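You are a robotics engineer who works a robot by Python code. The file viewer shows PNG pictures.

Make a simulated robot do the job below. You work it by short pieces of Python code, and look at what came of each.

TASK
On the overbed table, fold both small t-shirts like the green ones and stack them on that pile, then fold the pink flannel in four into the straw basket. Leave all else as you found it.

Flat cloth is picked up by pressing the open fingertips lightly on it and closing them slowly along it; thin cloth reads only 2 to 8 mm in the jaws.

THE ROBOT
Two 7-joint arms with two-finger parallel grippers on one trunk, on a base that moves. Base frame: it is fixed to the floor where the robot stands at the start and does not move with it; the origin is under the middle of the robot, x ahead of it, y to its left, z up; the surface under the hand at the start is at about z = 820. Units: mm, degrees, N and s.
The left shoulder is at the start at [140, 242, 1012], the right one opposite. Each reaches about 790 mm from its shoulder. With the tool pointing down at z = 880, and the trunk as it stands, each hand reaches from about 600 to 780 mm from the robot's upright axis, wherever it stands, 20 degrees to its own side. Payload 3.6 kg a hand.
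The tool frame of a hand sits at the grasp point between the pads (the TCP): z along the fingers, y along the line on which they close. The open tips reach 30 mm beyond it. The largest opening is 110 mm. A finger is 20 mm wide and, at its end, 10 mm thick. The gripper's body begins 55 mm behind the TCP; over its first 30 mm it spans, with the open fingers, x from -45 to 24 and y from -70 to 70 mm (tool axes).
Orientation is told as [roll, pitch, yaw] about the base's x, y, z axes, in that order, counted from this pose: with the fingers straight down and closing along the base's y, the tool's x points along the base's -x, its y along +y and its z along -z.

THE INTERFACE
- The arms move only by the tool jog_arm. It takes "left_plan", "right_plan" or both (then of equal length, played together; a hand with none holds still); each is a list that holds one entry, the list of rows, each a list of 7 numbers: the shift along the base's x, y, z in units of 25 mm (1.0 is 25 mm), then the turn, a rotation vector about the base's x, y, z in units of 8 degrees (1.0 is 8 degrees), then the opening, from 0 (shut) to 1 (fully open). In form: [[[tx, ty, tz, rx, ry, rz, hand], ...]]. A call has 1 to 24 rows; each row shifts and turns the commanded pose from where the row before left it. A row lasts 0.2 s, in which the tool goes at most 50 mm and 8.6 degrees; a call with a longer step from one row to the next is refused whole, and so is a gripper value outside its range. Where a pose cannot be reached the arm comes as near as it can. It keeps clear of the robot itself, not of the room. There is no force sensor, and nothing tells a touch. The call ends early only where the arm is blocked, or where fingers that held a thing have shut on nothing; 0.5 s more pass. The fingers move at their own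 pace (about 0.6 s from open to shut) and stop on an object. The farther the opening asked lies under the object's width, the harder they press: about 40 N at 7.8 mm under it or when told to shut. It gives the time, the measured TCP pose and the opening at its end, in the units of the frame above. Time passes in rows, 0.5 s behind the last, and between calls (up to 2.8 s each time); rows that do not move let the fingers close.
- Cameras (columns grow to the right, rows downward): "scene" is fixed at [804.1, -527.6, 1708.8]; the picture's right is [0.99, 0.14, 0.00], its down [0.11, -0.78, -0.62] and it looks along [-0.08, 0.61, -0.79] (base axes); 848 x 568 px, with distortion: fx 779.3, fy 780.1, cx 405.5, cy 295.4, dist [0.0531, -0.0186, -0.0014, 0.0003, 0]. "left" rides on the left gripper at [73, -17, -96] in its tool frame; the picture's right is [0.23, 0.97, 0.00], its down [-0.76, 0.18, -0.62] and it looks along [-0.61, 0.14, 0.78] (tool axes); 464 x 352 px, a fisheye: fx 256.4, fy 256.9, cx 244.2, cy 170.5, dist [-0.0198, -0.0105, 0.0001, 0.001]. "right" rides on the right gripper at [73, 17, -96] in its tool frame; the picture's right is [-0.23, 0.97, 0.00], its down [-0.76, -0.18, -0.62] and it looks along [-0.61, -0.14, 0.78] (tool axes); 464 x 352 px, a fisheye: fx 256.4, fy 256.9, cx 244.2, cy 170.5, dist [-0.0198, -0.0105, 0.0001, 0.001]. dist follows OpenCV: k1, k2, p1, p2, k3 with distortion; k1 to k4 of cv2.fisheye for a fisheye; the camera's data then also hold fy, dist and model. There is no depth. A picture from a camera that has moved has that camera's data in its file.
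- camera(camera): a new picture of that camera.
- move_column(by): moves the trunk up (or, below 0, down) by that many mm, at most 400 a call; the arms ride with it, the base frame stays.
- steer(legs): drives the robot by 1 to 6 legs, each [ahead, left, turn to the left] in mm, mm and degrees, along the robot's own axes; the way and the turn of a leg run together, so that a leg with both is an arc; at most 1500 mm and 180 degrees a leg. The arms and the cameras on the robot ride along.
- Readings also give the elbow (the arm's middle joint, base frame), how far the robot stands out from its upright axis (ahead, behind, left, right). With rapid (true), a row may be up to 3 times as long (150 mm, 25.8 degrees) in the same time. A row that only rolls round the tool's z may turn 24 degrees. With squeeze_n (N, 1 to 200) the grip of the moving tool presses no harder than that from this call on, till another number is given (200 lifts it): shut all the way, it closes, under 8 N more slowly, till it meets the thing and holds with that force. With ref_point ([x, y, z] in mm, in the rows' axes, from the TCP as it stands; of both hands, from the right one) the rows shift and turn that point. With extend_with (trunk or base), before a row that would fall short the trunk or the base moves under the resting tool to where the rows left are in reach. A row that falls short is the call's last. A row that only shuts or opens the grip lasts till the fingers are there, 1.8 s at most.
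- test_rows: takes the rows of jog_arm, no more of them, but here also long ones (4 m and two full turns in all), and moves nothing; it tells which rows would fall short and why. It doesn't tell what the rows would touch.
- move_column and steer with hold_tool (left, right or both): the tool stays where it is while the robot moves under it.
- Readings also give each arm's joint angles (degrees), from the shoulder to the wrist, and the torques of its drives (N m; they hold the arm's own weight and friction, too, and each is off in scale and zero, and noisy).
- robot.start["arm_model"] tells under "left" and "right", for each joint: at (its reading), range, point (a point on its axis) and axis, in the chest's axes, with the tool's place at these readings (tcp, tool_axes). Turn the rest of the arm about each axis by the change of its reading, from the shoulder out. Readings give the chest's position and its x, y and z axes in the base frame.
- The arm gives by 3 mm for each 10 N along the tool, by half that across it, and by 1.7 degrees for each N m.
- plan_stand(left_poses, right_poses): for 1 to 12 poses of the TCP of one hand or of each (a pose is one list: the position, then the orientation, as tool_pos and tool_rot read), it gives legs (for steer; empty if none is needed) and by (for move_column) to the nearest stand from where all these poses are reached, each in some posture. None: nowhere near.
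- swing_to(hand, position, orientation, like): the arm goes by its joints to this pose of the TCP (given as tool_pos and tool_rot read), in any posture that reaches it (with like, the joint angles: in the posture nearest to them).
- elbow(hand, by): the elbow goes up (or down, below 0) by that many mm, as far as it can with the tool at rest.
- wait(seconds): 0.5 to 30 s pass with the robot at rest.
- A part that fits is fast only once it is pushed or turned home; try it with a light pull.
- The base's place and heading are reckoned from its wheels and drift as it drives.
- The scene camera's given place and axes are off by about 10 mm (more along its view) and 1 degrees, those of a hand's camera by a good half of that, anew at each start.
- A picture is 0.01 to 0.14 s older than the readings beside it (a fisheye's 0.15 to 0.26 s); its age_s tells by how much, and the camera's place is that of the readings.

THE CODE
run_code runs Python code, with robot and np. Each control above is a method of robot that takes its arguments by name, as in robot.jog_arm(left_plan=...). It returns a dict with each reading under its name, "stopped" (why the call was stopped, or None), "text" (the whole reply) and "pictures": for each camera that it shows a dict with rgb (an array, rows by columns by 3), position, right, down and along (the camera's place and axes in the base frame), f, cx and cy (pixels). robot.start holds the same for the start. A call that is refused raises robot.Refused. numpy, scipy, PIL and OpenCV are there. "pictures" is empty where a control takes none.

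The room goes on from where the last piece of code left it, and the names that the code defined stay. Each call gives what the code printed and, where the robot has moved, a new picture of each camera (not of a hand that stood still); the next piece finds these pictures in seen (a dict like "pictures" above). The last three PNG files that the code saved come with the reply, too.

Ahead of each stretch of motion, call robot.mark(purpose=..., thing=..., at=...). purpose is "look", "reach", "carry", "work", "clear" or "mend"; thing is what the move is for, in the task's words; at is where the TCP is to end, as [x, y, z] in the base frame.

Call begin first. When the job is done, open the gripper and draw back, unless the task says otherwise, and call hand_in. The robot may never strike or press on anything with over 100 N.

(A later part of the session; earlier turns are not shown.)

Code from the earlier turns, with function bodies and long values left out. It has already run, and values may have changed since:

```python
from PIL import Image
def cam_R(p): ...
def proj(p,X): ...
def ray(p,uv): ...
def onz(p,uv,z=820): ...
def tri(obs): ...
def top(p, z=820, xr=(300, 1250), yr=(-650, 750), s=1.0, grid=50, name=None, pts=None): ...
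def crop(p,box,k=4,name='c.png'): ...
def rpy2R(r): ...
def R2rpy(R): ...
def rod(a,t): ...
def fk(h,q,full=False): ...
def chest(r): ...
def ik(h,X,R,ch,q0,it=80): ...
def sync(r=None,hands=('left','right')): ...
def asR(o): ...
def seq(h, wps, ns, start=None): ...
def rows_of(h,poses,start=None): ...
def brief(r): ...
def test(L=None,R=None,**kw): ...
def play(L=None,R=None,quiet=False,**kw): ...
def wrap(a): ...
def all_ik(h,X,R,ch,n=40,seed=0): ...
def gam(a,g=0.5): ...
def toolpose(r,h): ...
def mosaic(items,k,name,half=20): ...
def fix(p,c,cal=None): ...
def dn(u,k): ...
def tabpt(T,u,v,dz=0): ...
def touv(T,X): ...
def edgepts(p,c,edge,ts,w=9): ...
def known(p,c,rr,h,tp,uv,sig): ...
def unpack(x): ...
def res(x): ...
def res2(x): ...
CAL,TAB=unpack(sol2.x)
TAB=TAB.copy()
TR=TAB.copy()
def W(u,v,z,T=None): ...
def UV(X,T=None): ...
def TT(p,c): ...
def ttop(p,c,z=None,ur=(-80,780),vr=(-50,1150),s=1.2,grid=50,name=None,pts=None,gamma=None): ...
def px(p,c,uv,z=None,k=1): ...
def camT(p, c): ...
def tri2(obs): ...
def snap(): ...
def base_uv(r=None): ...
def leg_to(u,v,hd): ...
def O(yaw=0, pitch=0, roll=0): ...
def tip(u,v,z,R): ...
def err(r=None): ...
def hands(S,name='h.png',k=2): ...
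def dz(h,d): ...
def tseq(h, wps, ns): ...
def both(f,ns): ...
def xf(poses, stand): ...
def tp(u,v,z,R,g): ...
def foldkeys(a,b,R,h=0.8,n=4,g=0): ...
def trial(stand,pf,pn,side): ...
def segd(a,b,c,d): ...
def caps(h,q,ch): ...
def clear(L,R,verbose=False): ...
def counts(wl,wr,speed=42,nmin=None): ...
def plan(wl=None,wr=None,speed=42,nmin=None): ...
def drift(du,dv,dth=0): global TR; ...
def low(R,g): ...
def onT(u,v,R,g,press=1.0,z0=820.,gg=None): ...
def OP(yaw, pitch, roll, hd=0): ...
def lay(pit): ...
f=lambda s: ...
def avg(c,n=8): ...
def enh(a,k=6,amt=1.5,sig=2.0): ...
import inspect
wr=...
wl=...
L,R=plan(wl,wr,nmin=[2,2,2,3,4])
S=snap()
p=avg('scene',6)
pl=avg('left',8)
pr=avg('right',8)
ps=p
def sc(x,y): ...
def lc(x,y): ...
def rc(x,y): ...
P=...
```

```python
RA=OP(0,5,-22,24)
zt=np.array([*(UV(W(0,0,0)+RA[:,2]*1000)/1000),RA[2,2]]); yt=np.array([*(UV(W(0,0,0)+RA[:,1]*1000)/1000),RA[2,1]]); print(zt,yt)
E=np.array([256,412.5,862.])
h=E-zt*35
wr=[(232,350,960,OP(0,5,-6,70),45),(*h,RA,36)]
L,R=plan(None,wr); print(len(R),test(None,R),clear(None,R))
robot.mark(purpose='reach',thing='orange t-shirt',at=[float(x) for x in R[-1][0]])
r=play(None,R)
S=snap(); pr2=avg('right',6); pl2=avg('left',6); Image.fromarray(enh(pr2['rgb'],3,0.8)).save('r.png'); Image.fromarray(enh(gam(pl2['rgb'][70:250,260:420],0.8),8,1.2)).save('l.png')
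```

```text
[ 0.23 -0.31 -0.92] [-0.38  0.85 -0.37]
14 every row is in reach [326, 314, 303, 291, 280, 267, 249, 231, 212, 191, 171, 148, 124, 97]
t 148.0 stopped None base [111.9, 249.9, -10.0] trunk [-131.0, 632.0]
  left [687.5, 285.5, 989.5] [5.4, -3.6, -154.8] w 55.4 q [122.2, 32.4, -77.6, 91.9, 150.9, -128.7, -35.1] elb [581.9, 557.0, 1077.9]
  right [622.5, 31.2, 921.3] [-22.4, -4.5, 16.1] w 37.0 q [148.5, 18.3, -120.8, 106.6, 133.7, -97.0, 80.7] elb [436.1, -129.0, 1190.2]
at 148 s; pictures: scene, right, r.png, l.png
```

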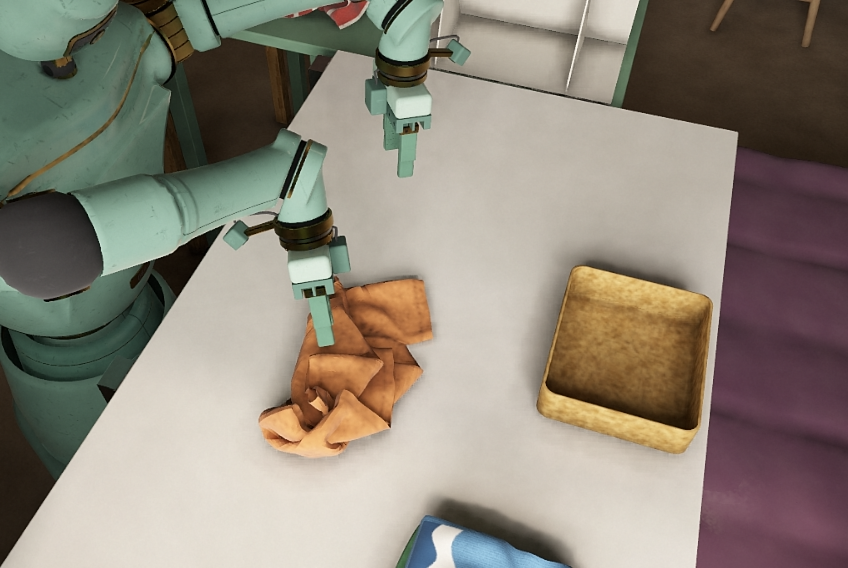

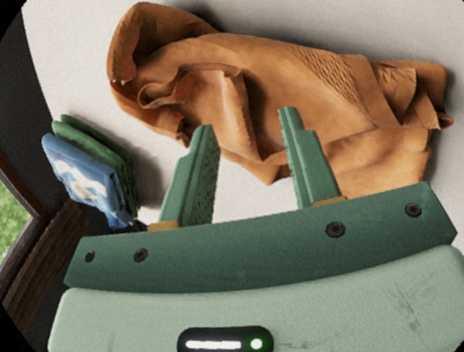

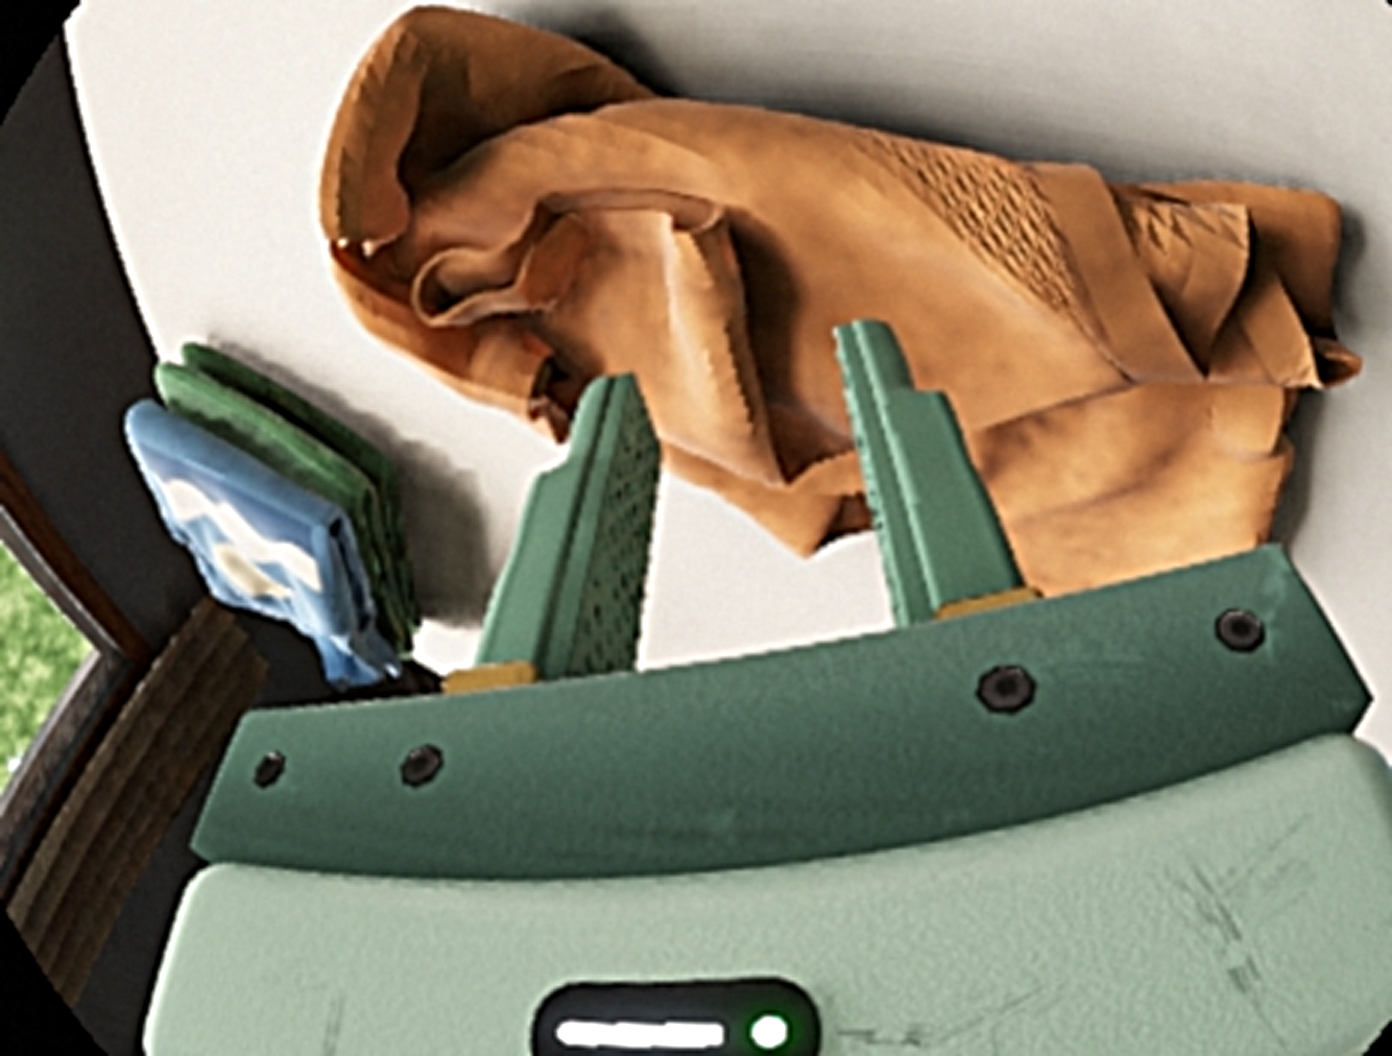

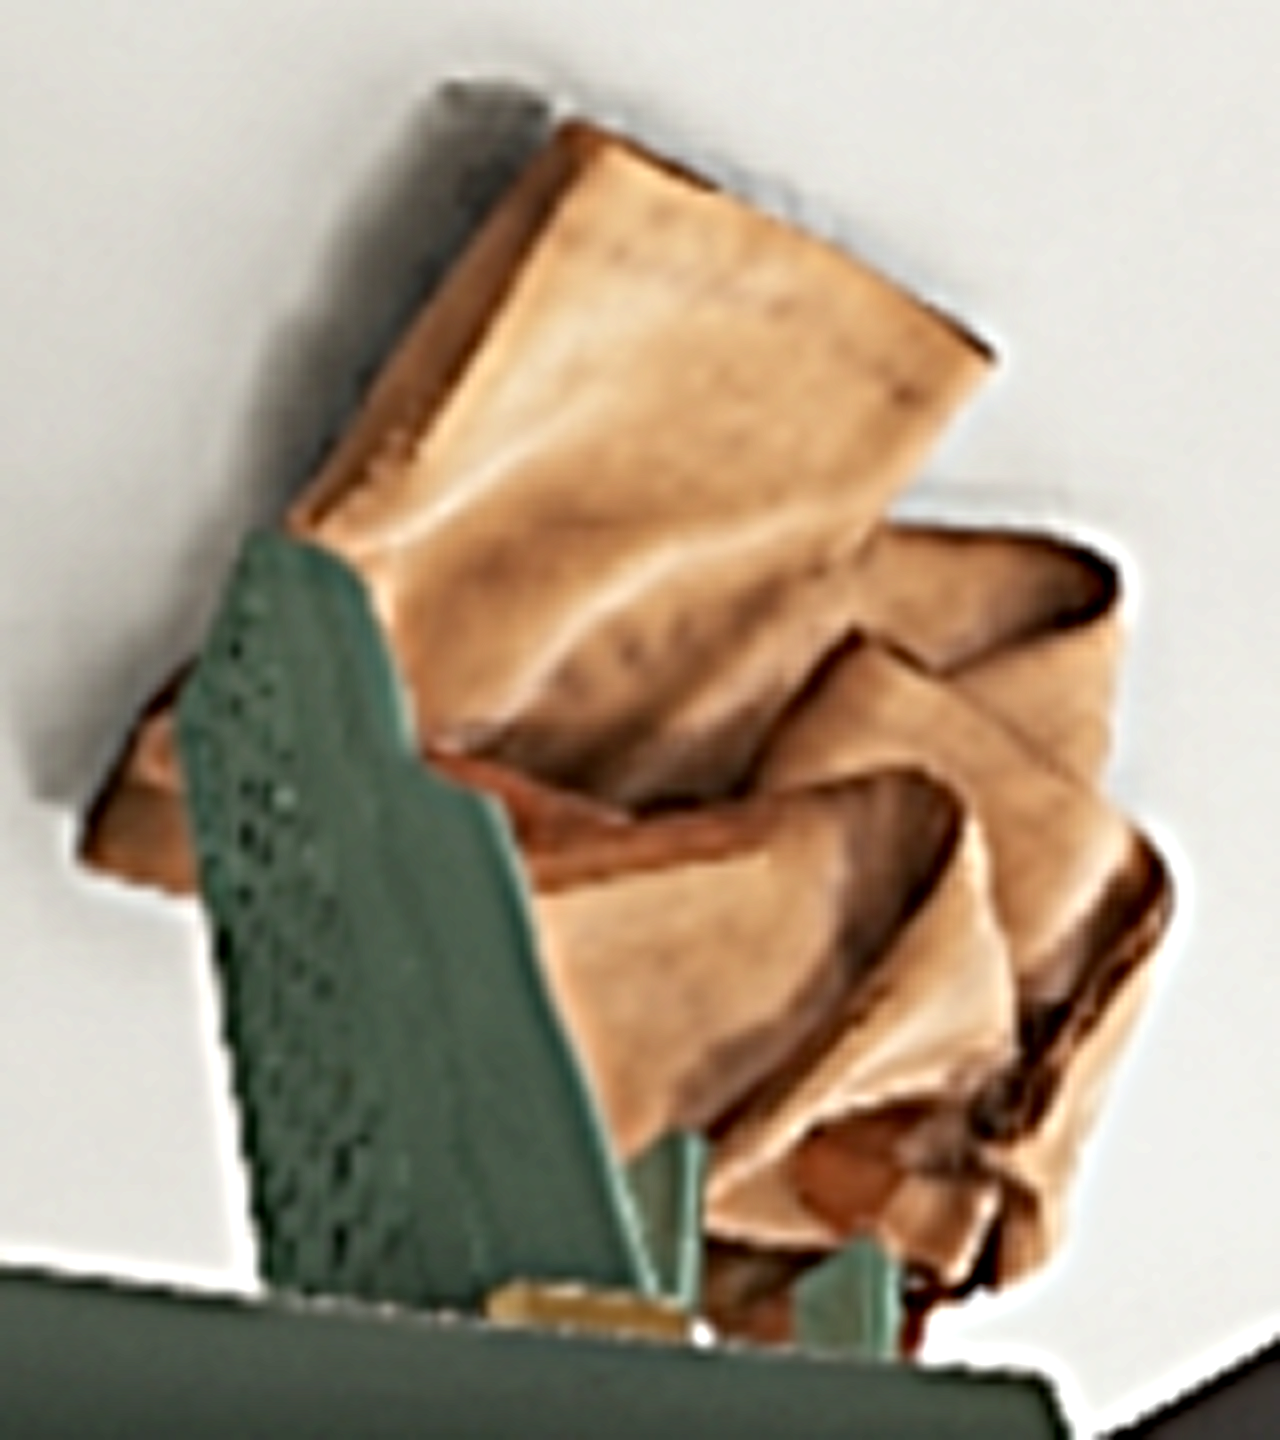

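```python
def r2(x,y): return dn((x,y),3)
P={'A cuff top':[(ps,'scene',sc(478,635)),(pl,'left',lc(700,1185)),(pr2,'right',r2(724,208))],
'A cuff top (s,r)':[(ps,'scene',sc(478,635)),(pr2,'right',r2(724,208))],
'A shoulder':[(ps,'scene',sc(918,668)),(pr2,'right',r2(788,484))],
'neckB':[(ps,'scene',sc(488,235)),(pr2,'right',r2(1338,195))],
'neckA':[(ps,'scene',sc(635,158)),(pr2,'right',r2(1362,360))],
'band low':[(ps,'scene',sc(668,335)),(pr2,'right',r2(1135,383))],
'band hi':[(ps,'scene',sc(665,283)),(pr2,'right',r2(1205,380))],
'cuff kink':[(ps,'scene',sc(452,850)),(pr2,'right',r2(545,200))],
}
for k,o in P.items(): print(k,tri2(o))
ims=[]
for z in (835,845,855):
    a=ttop(ps,'scene',z=z,ur=(190,340),vr=(350,520),s=3,grid=25); b=ttop(pr2,'right',z=z,ur=(190,340),vr=(350,520),s=3,grid=25); c=ttop(pl,'left',z=z,ur=(190,340),vr=(350,520),s=3,grid=25)
    ims.append(np.hstack([a,b,c]))
Image.fromarray(np.vstack(ims)).save('t.png')
```

```text
A cuff top (array([234.5, 403.9, 865.1]), [1.9, 4.4, 4.8])
A cuff top (s,r) (array([232.4, 405.7, 862.4]), [2.4, 2.4])
A shoulder (array([322.7, 435.1, 848.4]), [3.0, 3.0])
neckB (array([181.2, 532.6, 829.2]), [1.6, 1.6])
neckA (array([210.4, 557.1, 840.7]), [1.8, 1.8])
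band low (array([240.4, 502.4, 852.6]), [1.1, 1.1])
band hi (array([233.2, 518.6, 849. ]), [1.3, 1.3])
cuff kink (array([246.4, 358.2, 856.7]), [1.4, 1.4])
at 148 s; pictures: t.png
```

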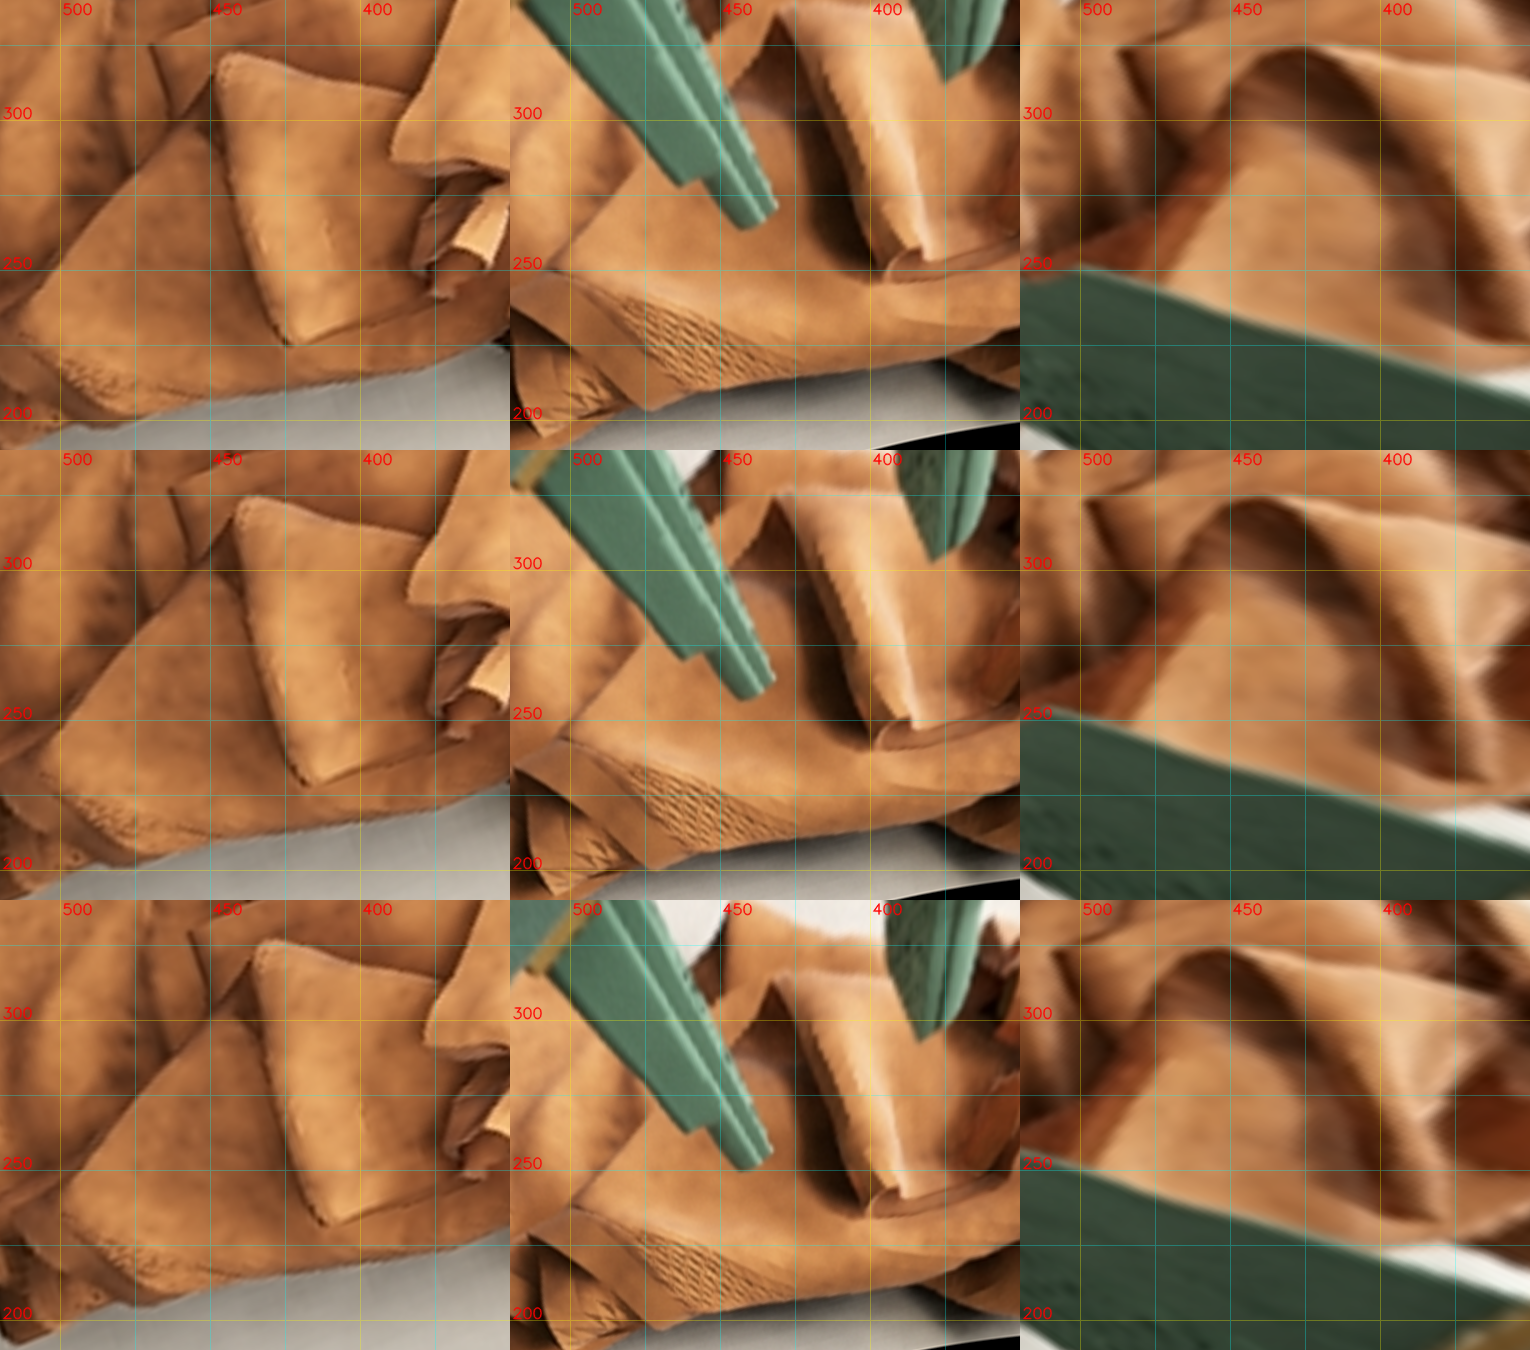

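```python
E=np.array([256,411,862.]); G=E+zt*15
wr=[(*G,RA,30),(*G,RA,0),(*(G+[0,0,1]),RA,0),(252,385,890,OP(0,5,-14,32),0)]
L,R=plan(None,wr,nmin=[3,4,1,3]); print(len(R),test(None,R),clear(None,R))
robot.mark(purpose='reach',thing='orange t-shirt',at=[float(x) for x in R[2][0]])
r=play(None,R,squeeze_n=30)
S=snap(); pr2=avg('right',4); pl2=avg('left',4); Image.fromarray(enh(pr2['rgb'],3,0.8)).save('r.png'); Image.fromarray(enh(gam(pl2['rgb'][70:250,260:420],0.8),7,1.2)).save('l.png'); p=avg('scene',4); Image.fromarray(enh(p['rgb'][250:480,230:460],5,1.2)).save('c.png')
```

```text
11 every row is in reach [99, 103, 108, 108, 108, 108, 108, 108, 123, 140, 158]
t 151.8 stopped None base [111.9, 249.9, -10.0] trunk [-131.0, 632.0]
  left [687.7, 285.7, 989.1] [5.4, -3.7, -154.8] w 55.4 q [122.1, 32.4, -77.5, 91.9, 150.8, -128.7, -35.1] elb [581.9, 557.0, 1077.9]
  right [620.4, -11.4, 918.8] [-14.3, -4.9, 23.5] w 4.3 q [145.5, 32.2, -117.8, 110.1, 130.0, -94.4, 65.8] elb [411.1, -196.0, 1162.9]
at 152 s; pictures: scene, right, r.png, l.png, c.png
```

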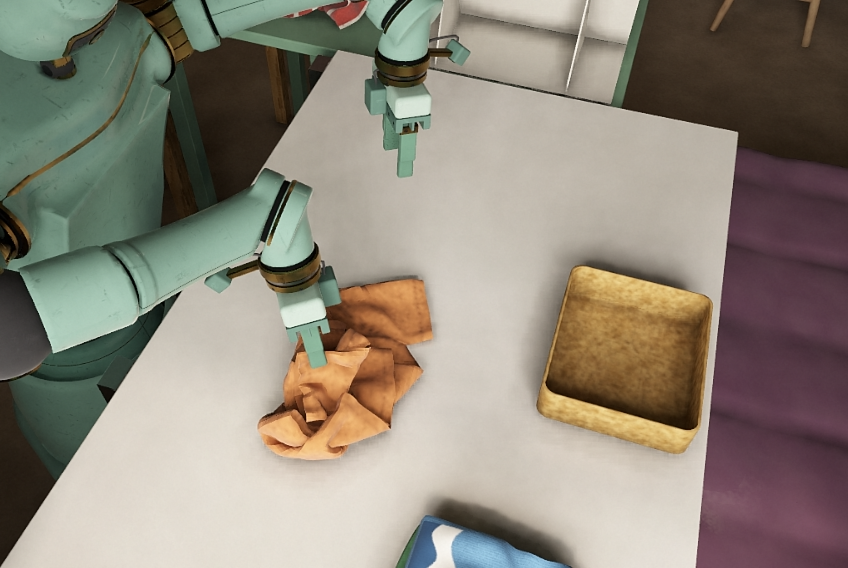

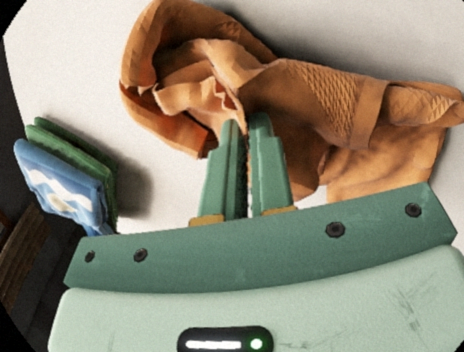

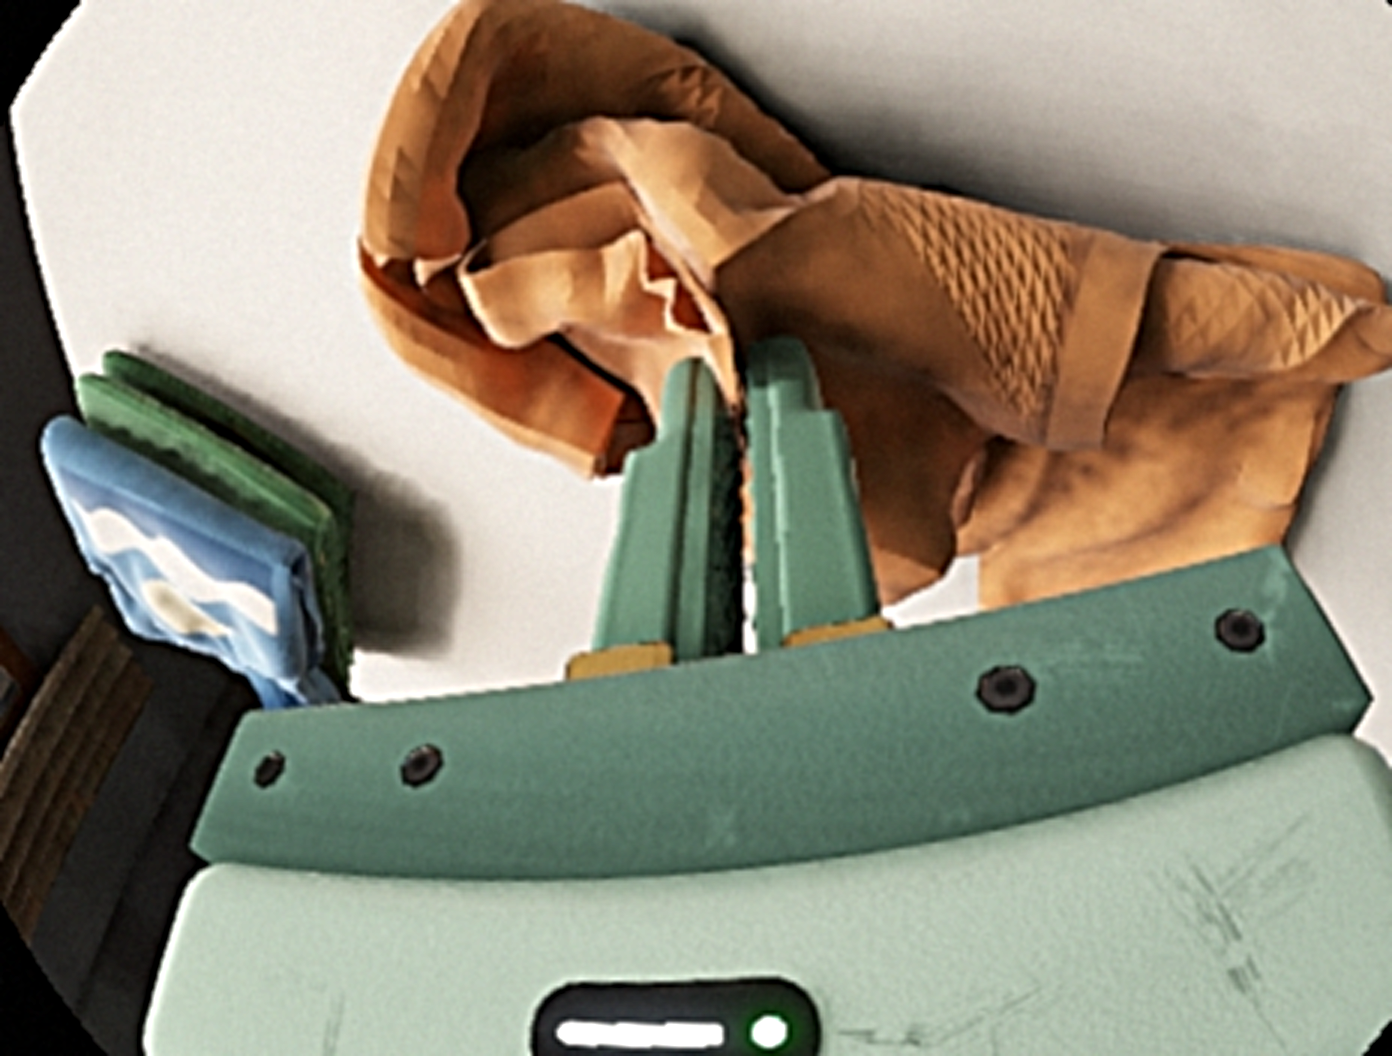

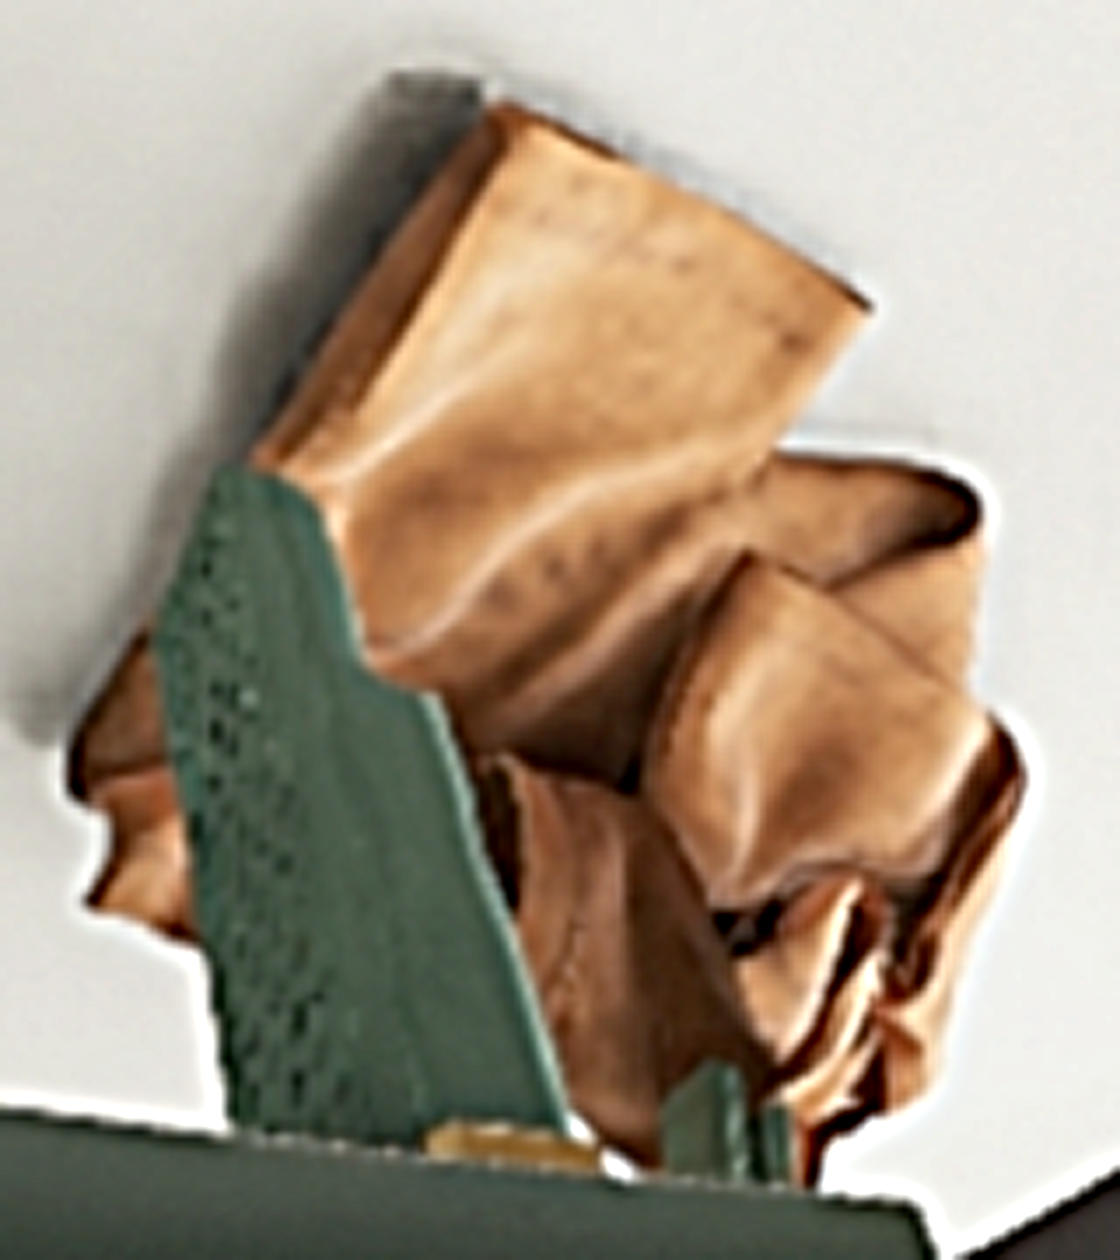

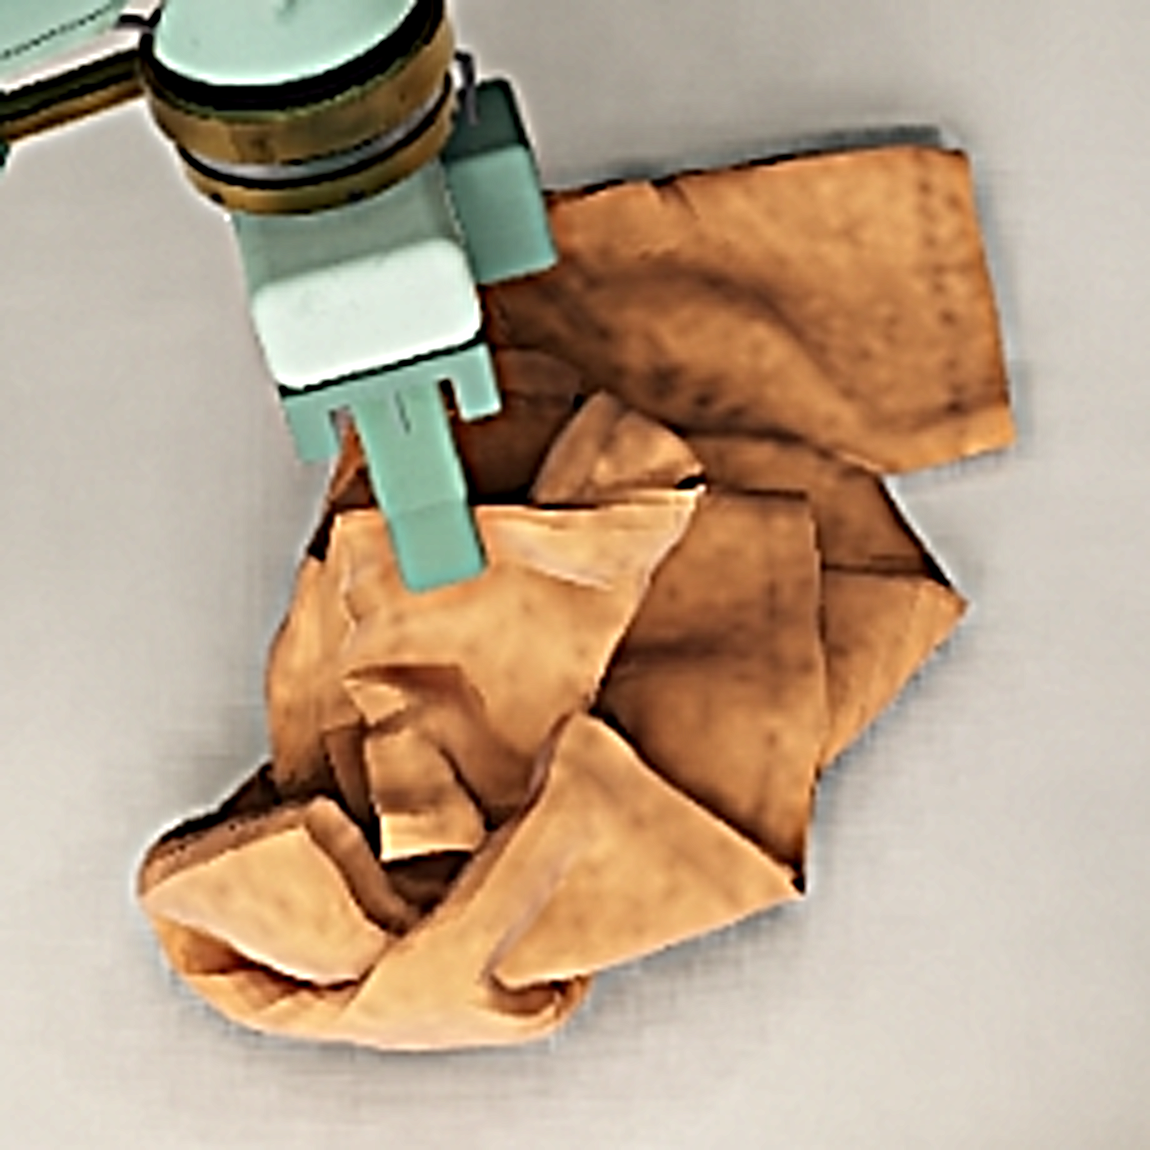

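```python
RB=OP(180,0,-4,26)
n=np.array([-0.44,0.9]); Eb=np.array([307,590.5])
c0=Eb-n*24+n*23      # inner pad 24 mm on the cloth, opening 46
c1=Eb-n*24+n*5
wl=[(*(c0+n*8),880,OP(182,0,-5,26),46),(*c0,835,RB,46),onT(*c0,RB,46,1.0),onT(*c1,RB,8,1.0,gg=0),onT(*c1,RB,8,0.5,gg=0),(*c1,850,OP(184,0,-4,26),0)]
wr=[(250,372,898,OP(0,5,-8,40),0),(249,367,901,OP(0,5,-5,45),0),(249,366,902,OP(0,5,-4,46),0),(249,366,902,OP(0,5,-4,46),0),(249,366,902,OP(0,5,-4,46),0),(248,358,912,OP(0,5,-2,52),0)]
L,R=plan(wl,wr,nmin=[3,2,2,6,1,2]); print(len(R),test(L,R),clear(L,R))
robot.mark(purpose='reach',thing='orange t-shirt',at=[float(x) for x in L[-4][0]])
r=play(L,R,squeeze_n=30)
S=snap(); hands(S,'h.png'); p=avg('scene',4); Image.fromarray(enh(p['rgb'][230:480,230:480],5,1.2)).save('c.png')
```

```text
17 every row is in reach [142, 125, 111, 101, 106, 115, 118, 122, 121, 120, 119, 118, 117, 116, 116, 120, 124]
t 156.3 stopped None base [111.9, 249.9, -10.0] trunk [-131.0, 632.0]
  left [718.6, 160.8, 879.5] [4.3, -0.3, -159.6] w 2.2 q [107.7, 10.1, -76.3, 73.8, 125.8, -121.1, -45.3] elb [601.9, 435.9, 1006.9]
  right [613.8, -43.9, 940.9] [-2.2, -5.1, 42.2] w 4.2 q [141.2, 44.1, -109.6, 106.1, 139.7, -98.9, 36.0] elb [381.1, -244.1, 1130.0]
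at 157 s; pictures: scene, right, left, h.png, c.png
```

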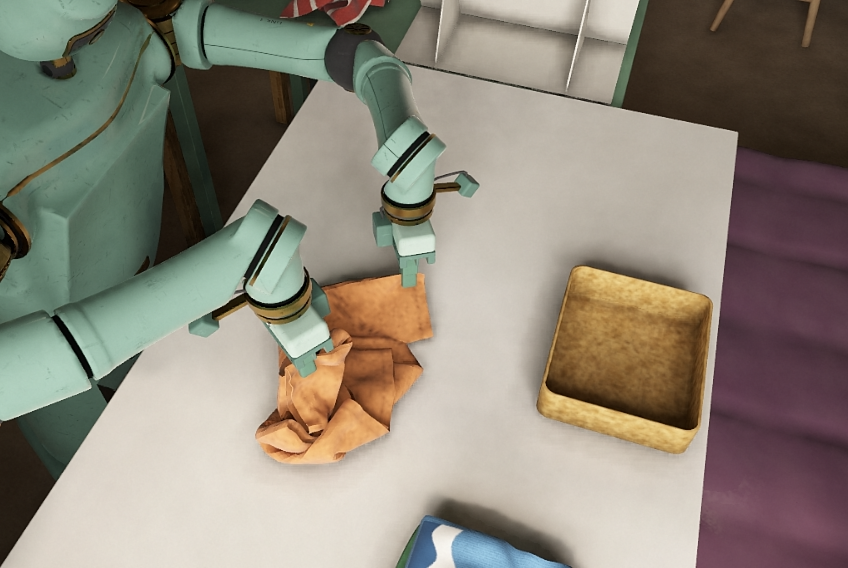

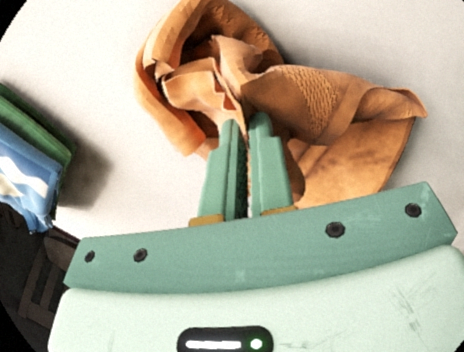

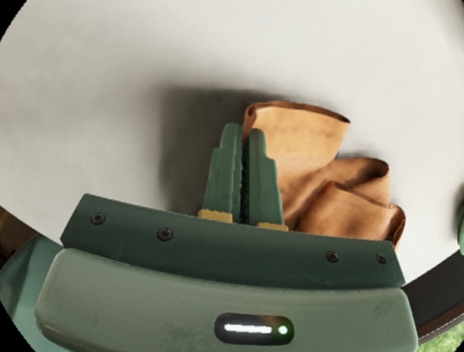

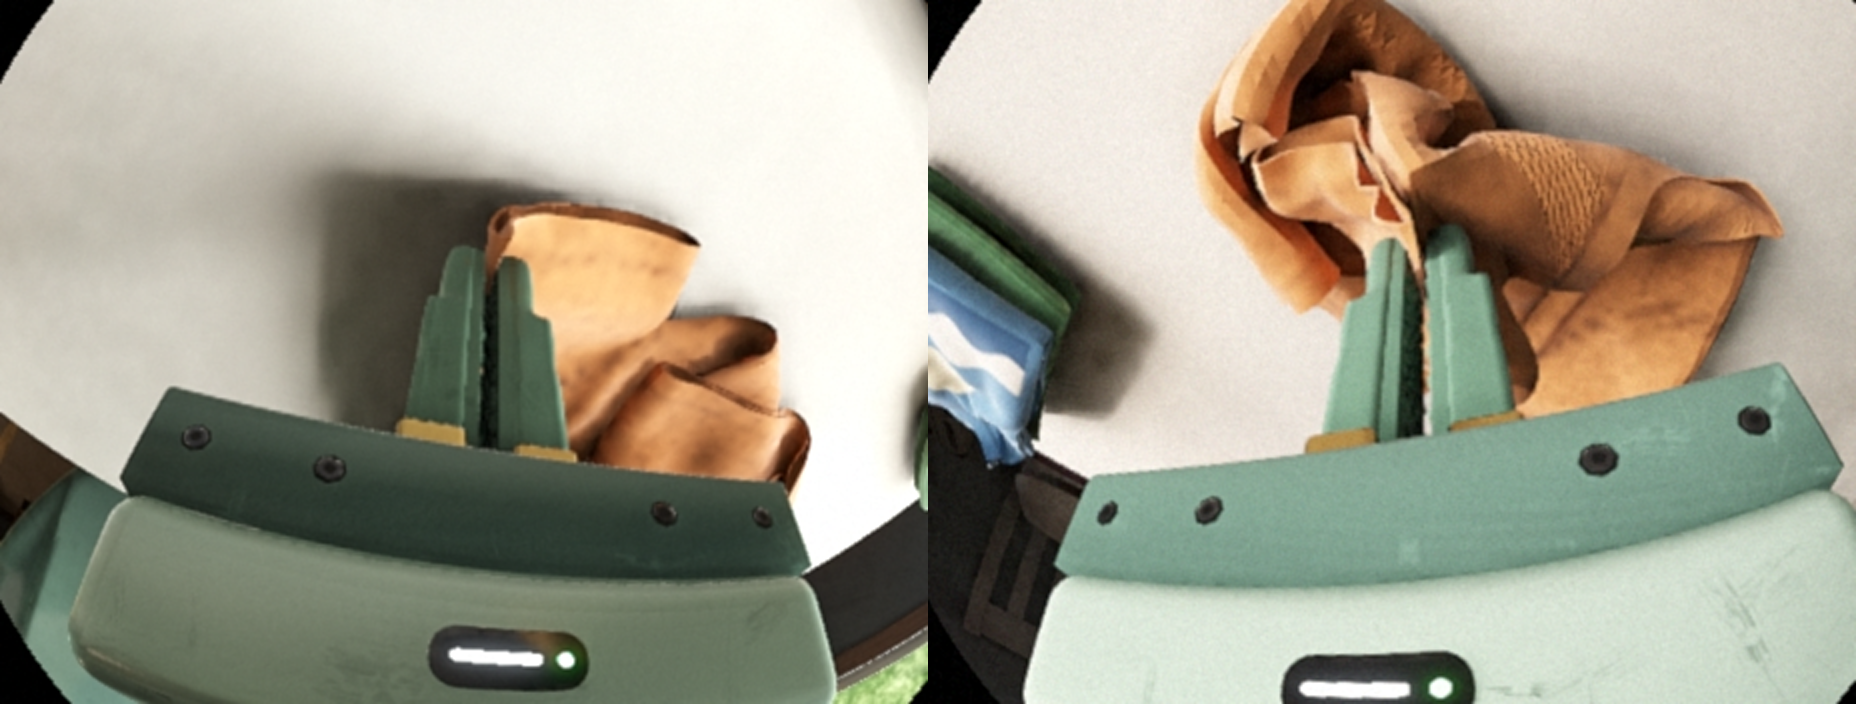

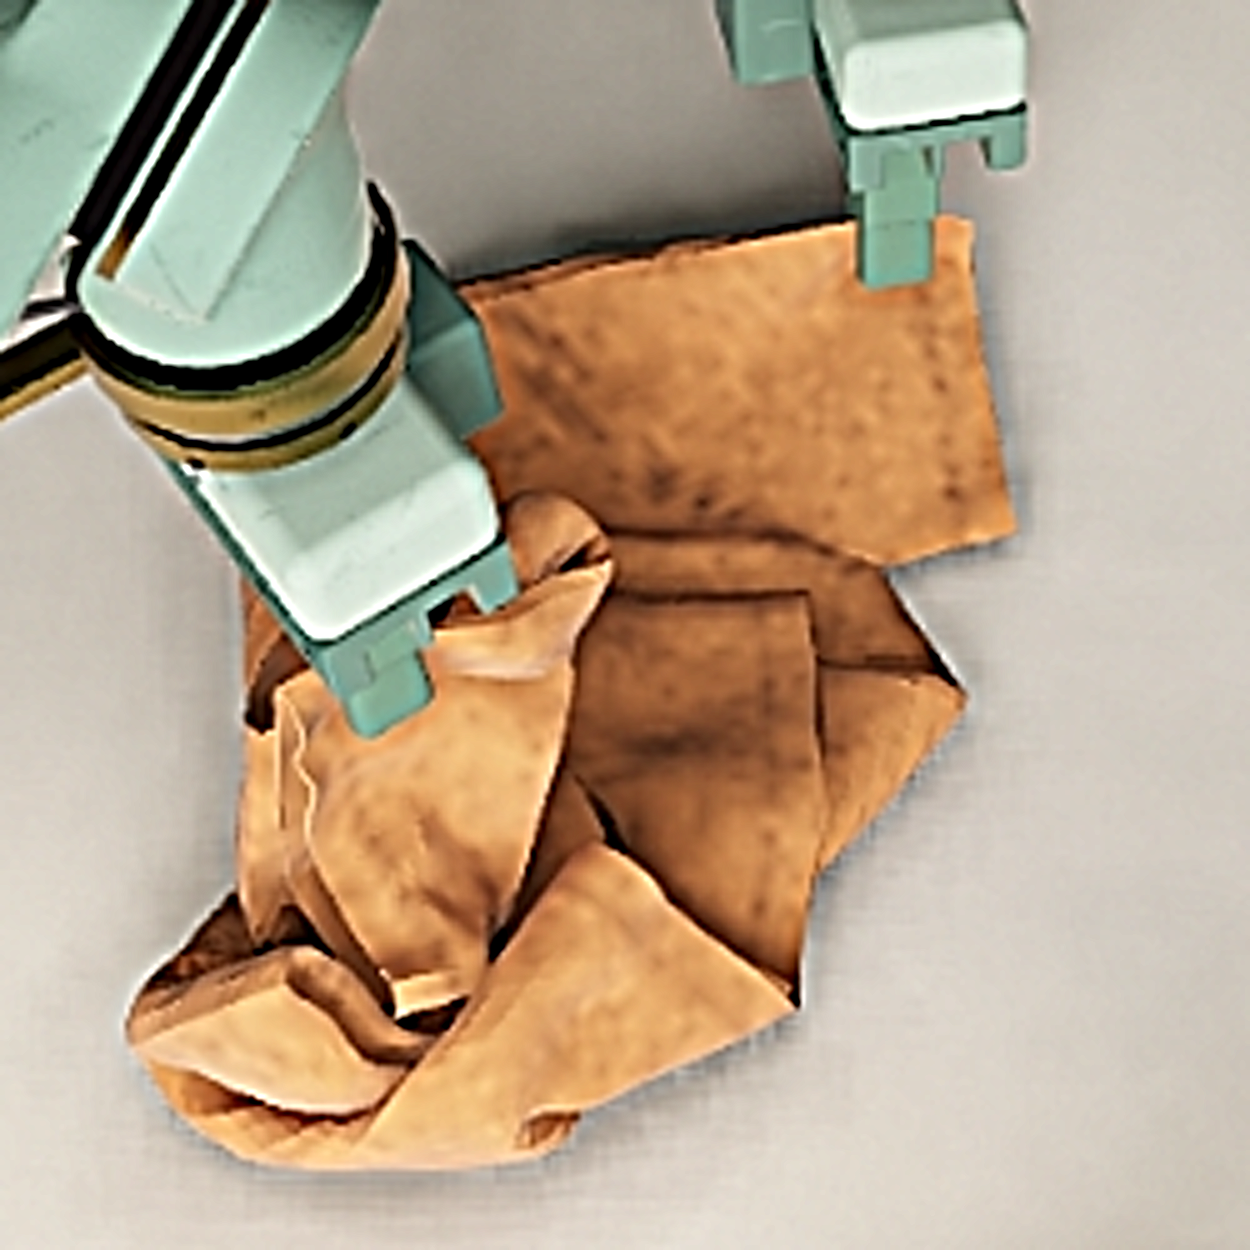

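```python
wl=[(305,650,935,O(-128,6,-6),0),(345,745,1060,O(-100,22,-10),0),(420,798,1195,O(-90,42,-12),0)]
wr=[(285,362,965,O(68,10,4),0),(342,372,1070,O(86,24,10),0),(420,382,1195,O(90,42,12),0)]
L,R=plan(wl,wr); print(len(R),test(L,R),clear(L,R))
```

```text
11 every row is in reach [143, 166, 192, 224, 255, 285, 311, 322, 333, 341, 347]
at 157 s; pictures: scene
```

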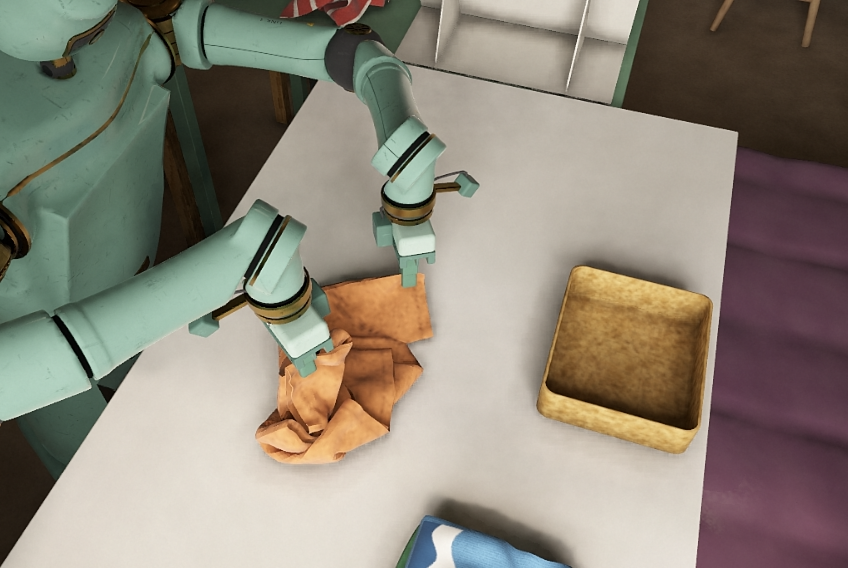

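```python
L,R=plan(wl,wr,speed=36)
robot.mark(purpose='work',thing='orange t-shirt',at=[float(x) for x in R[-1][0]])
r=play(L,R); err()
S=snap(); hands(S,'h.png'); p=avg('scene',4); Image.fromarray(enh(p['rgb'][0:400,250:650],3,1.0)).save('c.png')
```

```text
t 160.4 stopped None base [111.9, 249.9, -10.0] trunk [-131.0, 632.0]
  left [840.7, 365.3, 1216.6] [42.4, -12.7, -100.4] w 2.4 q [137.5, 30.2, -68.0, 60.1, 116.1, -111.1, -18.7] elb [555.0, 552.0, 1153.1]
  right [770.7, -43.9, 1217.0] [-41.9, -12.6, 81.3] w 3.8 q [145.3, 24.4, -84.7, 58.3, 122.9, -100.1, -18.5] elb [424.2, -155.2, 1185.9]
   left cmd z 1216.8 meas-cmd [-1.39 -3.7  -0.21] tq [17.18, 7.18, 3.59, -3.04, -3.03, -1.91, 0.08] w 2.4
   right cmd z 1216.8 meas-cmd [1.14 6.13 0.19] tq [14.97, 6.96, 2.99, -4.59, -2.95, -1.83, -0.07] w 3.8
at 161 s; pictures: scene, right, left, h.png, c.png
```

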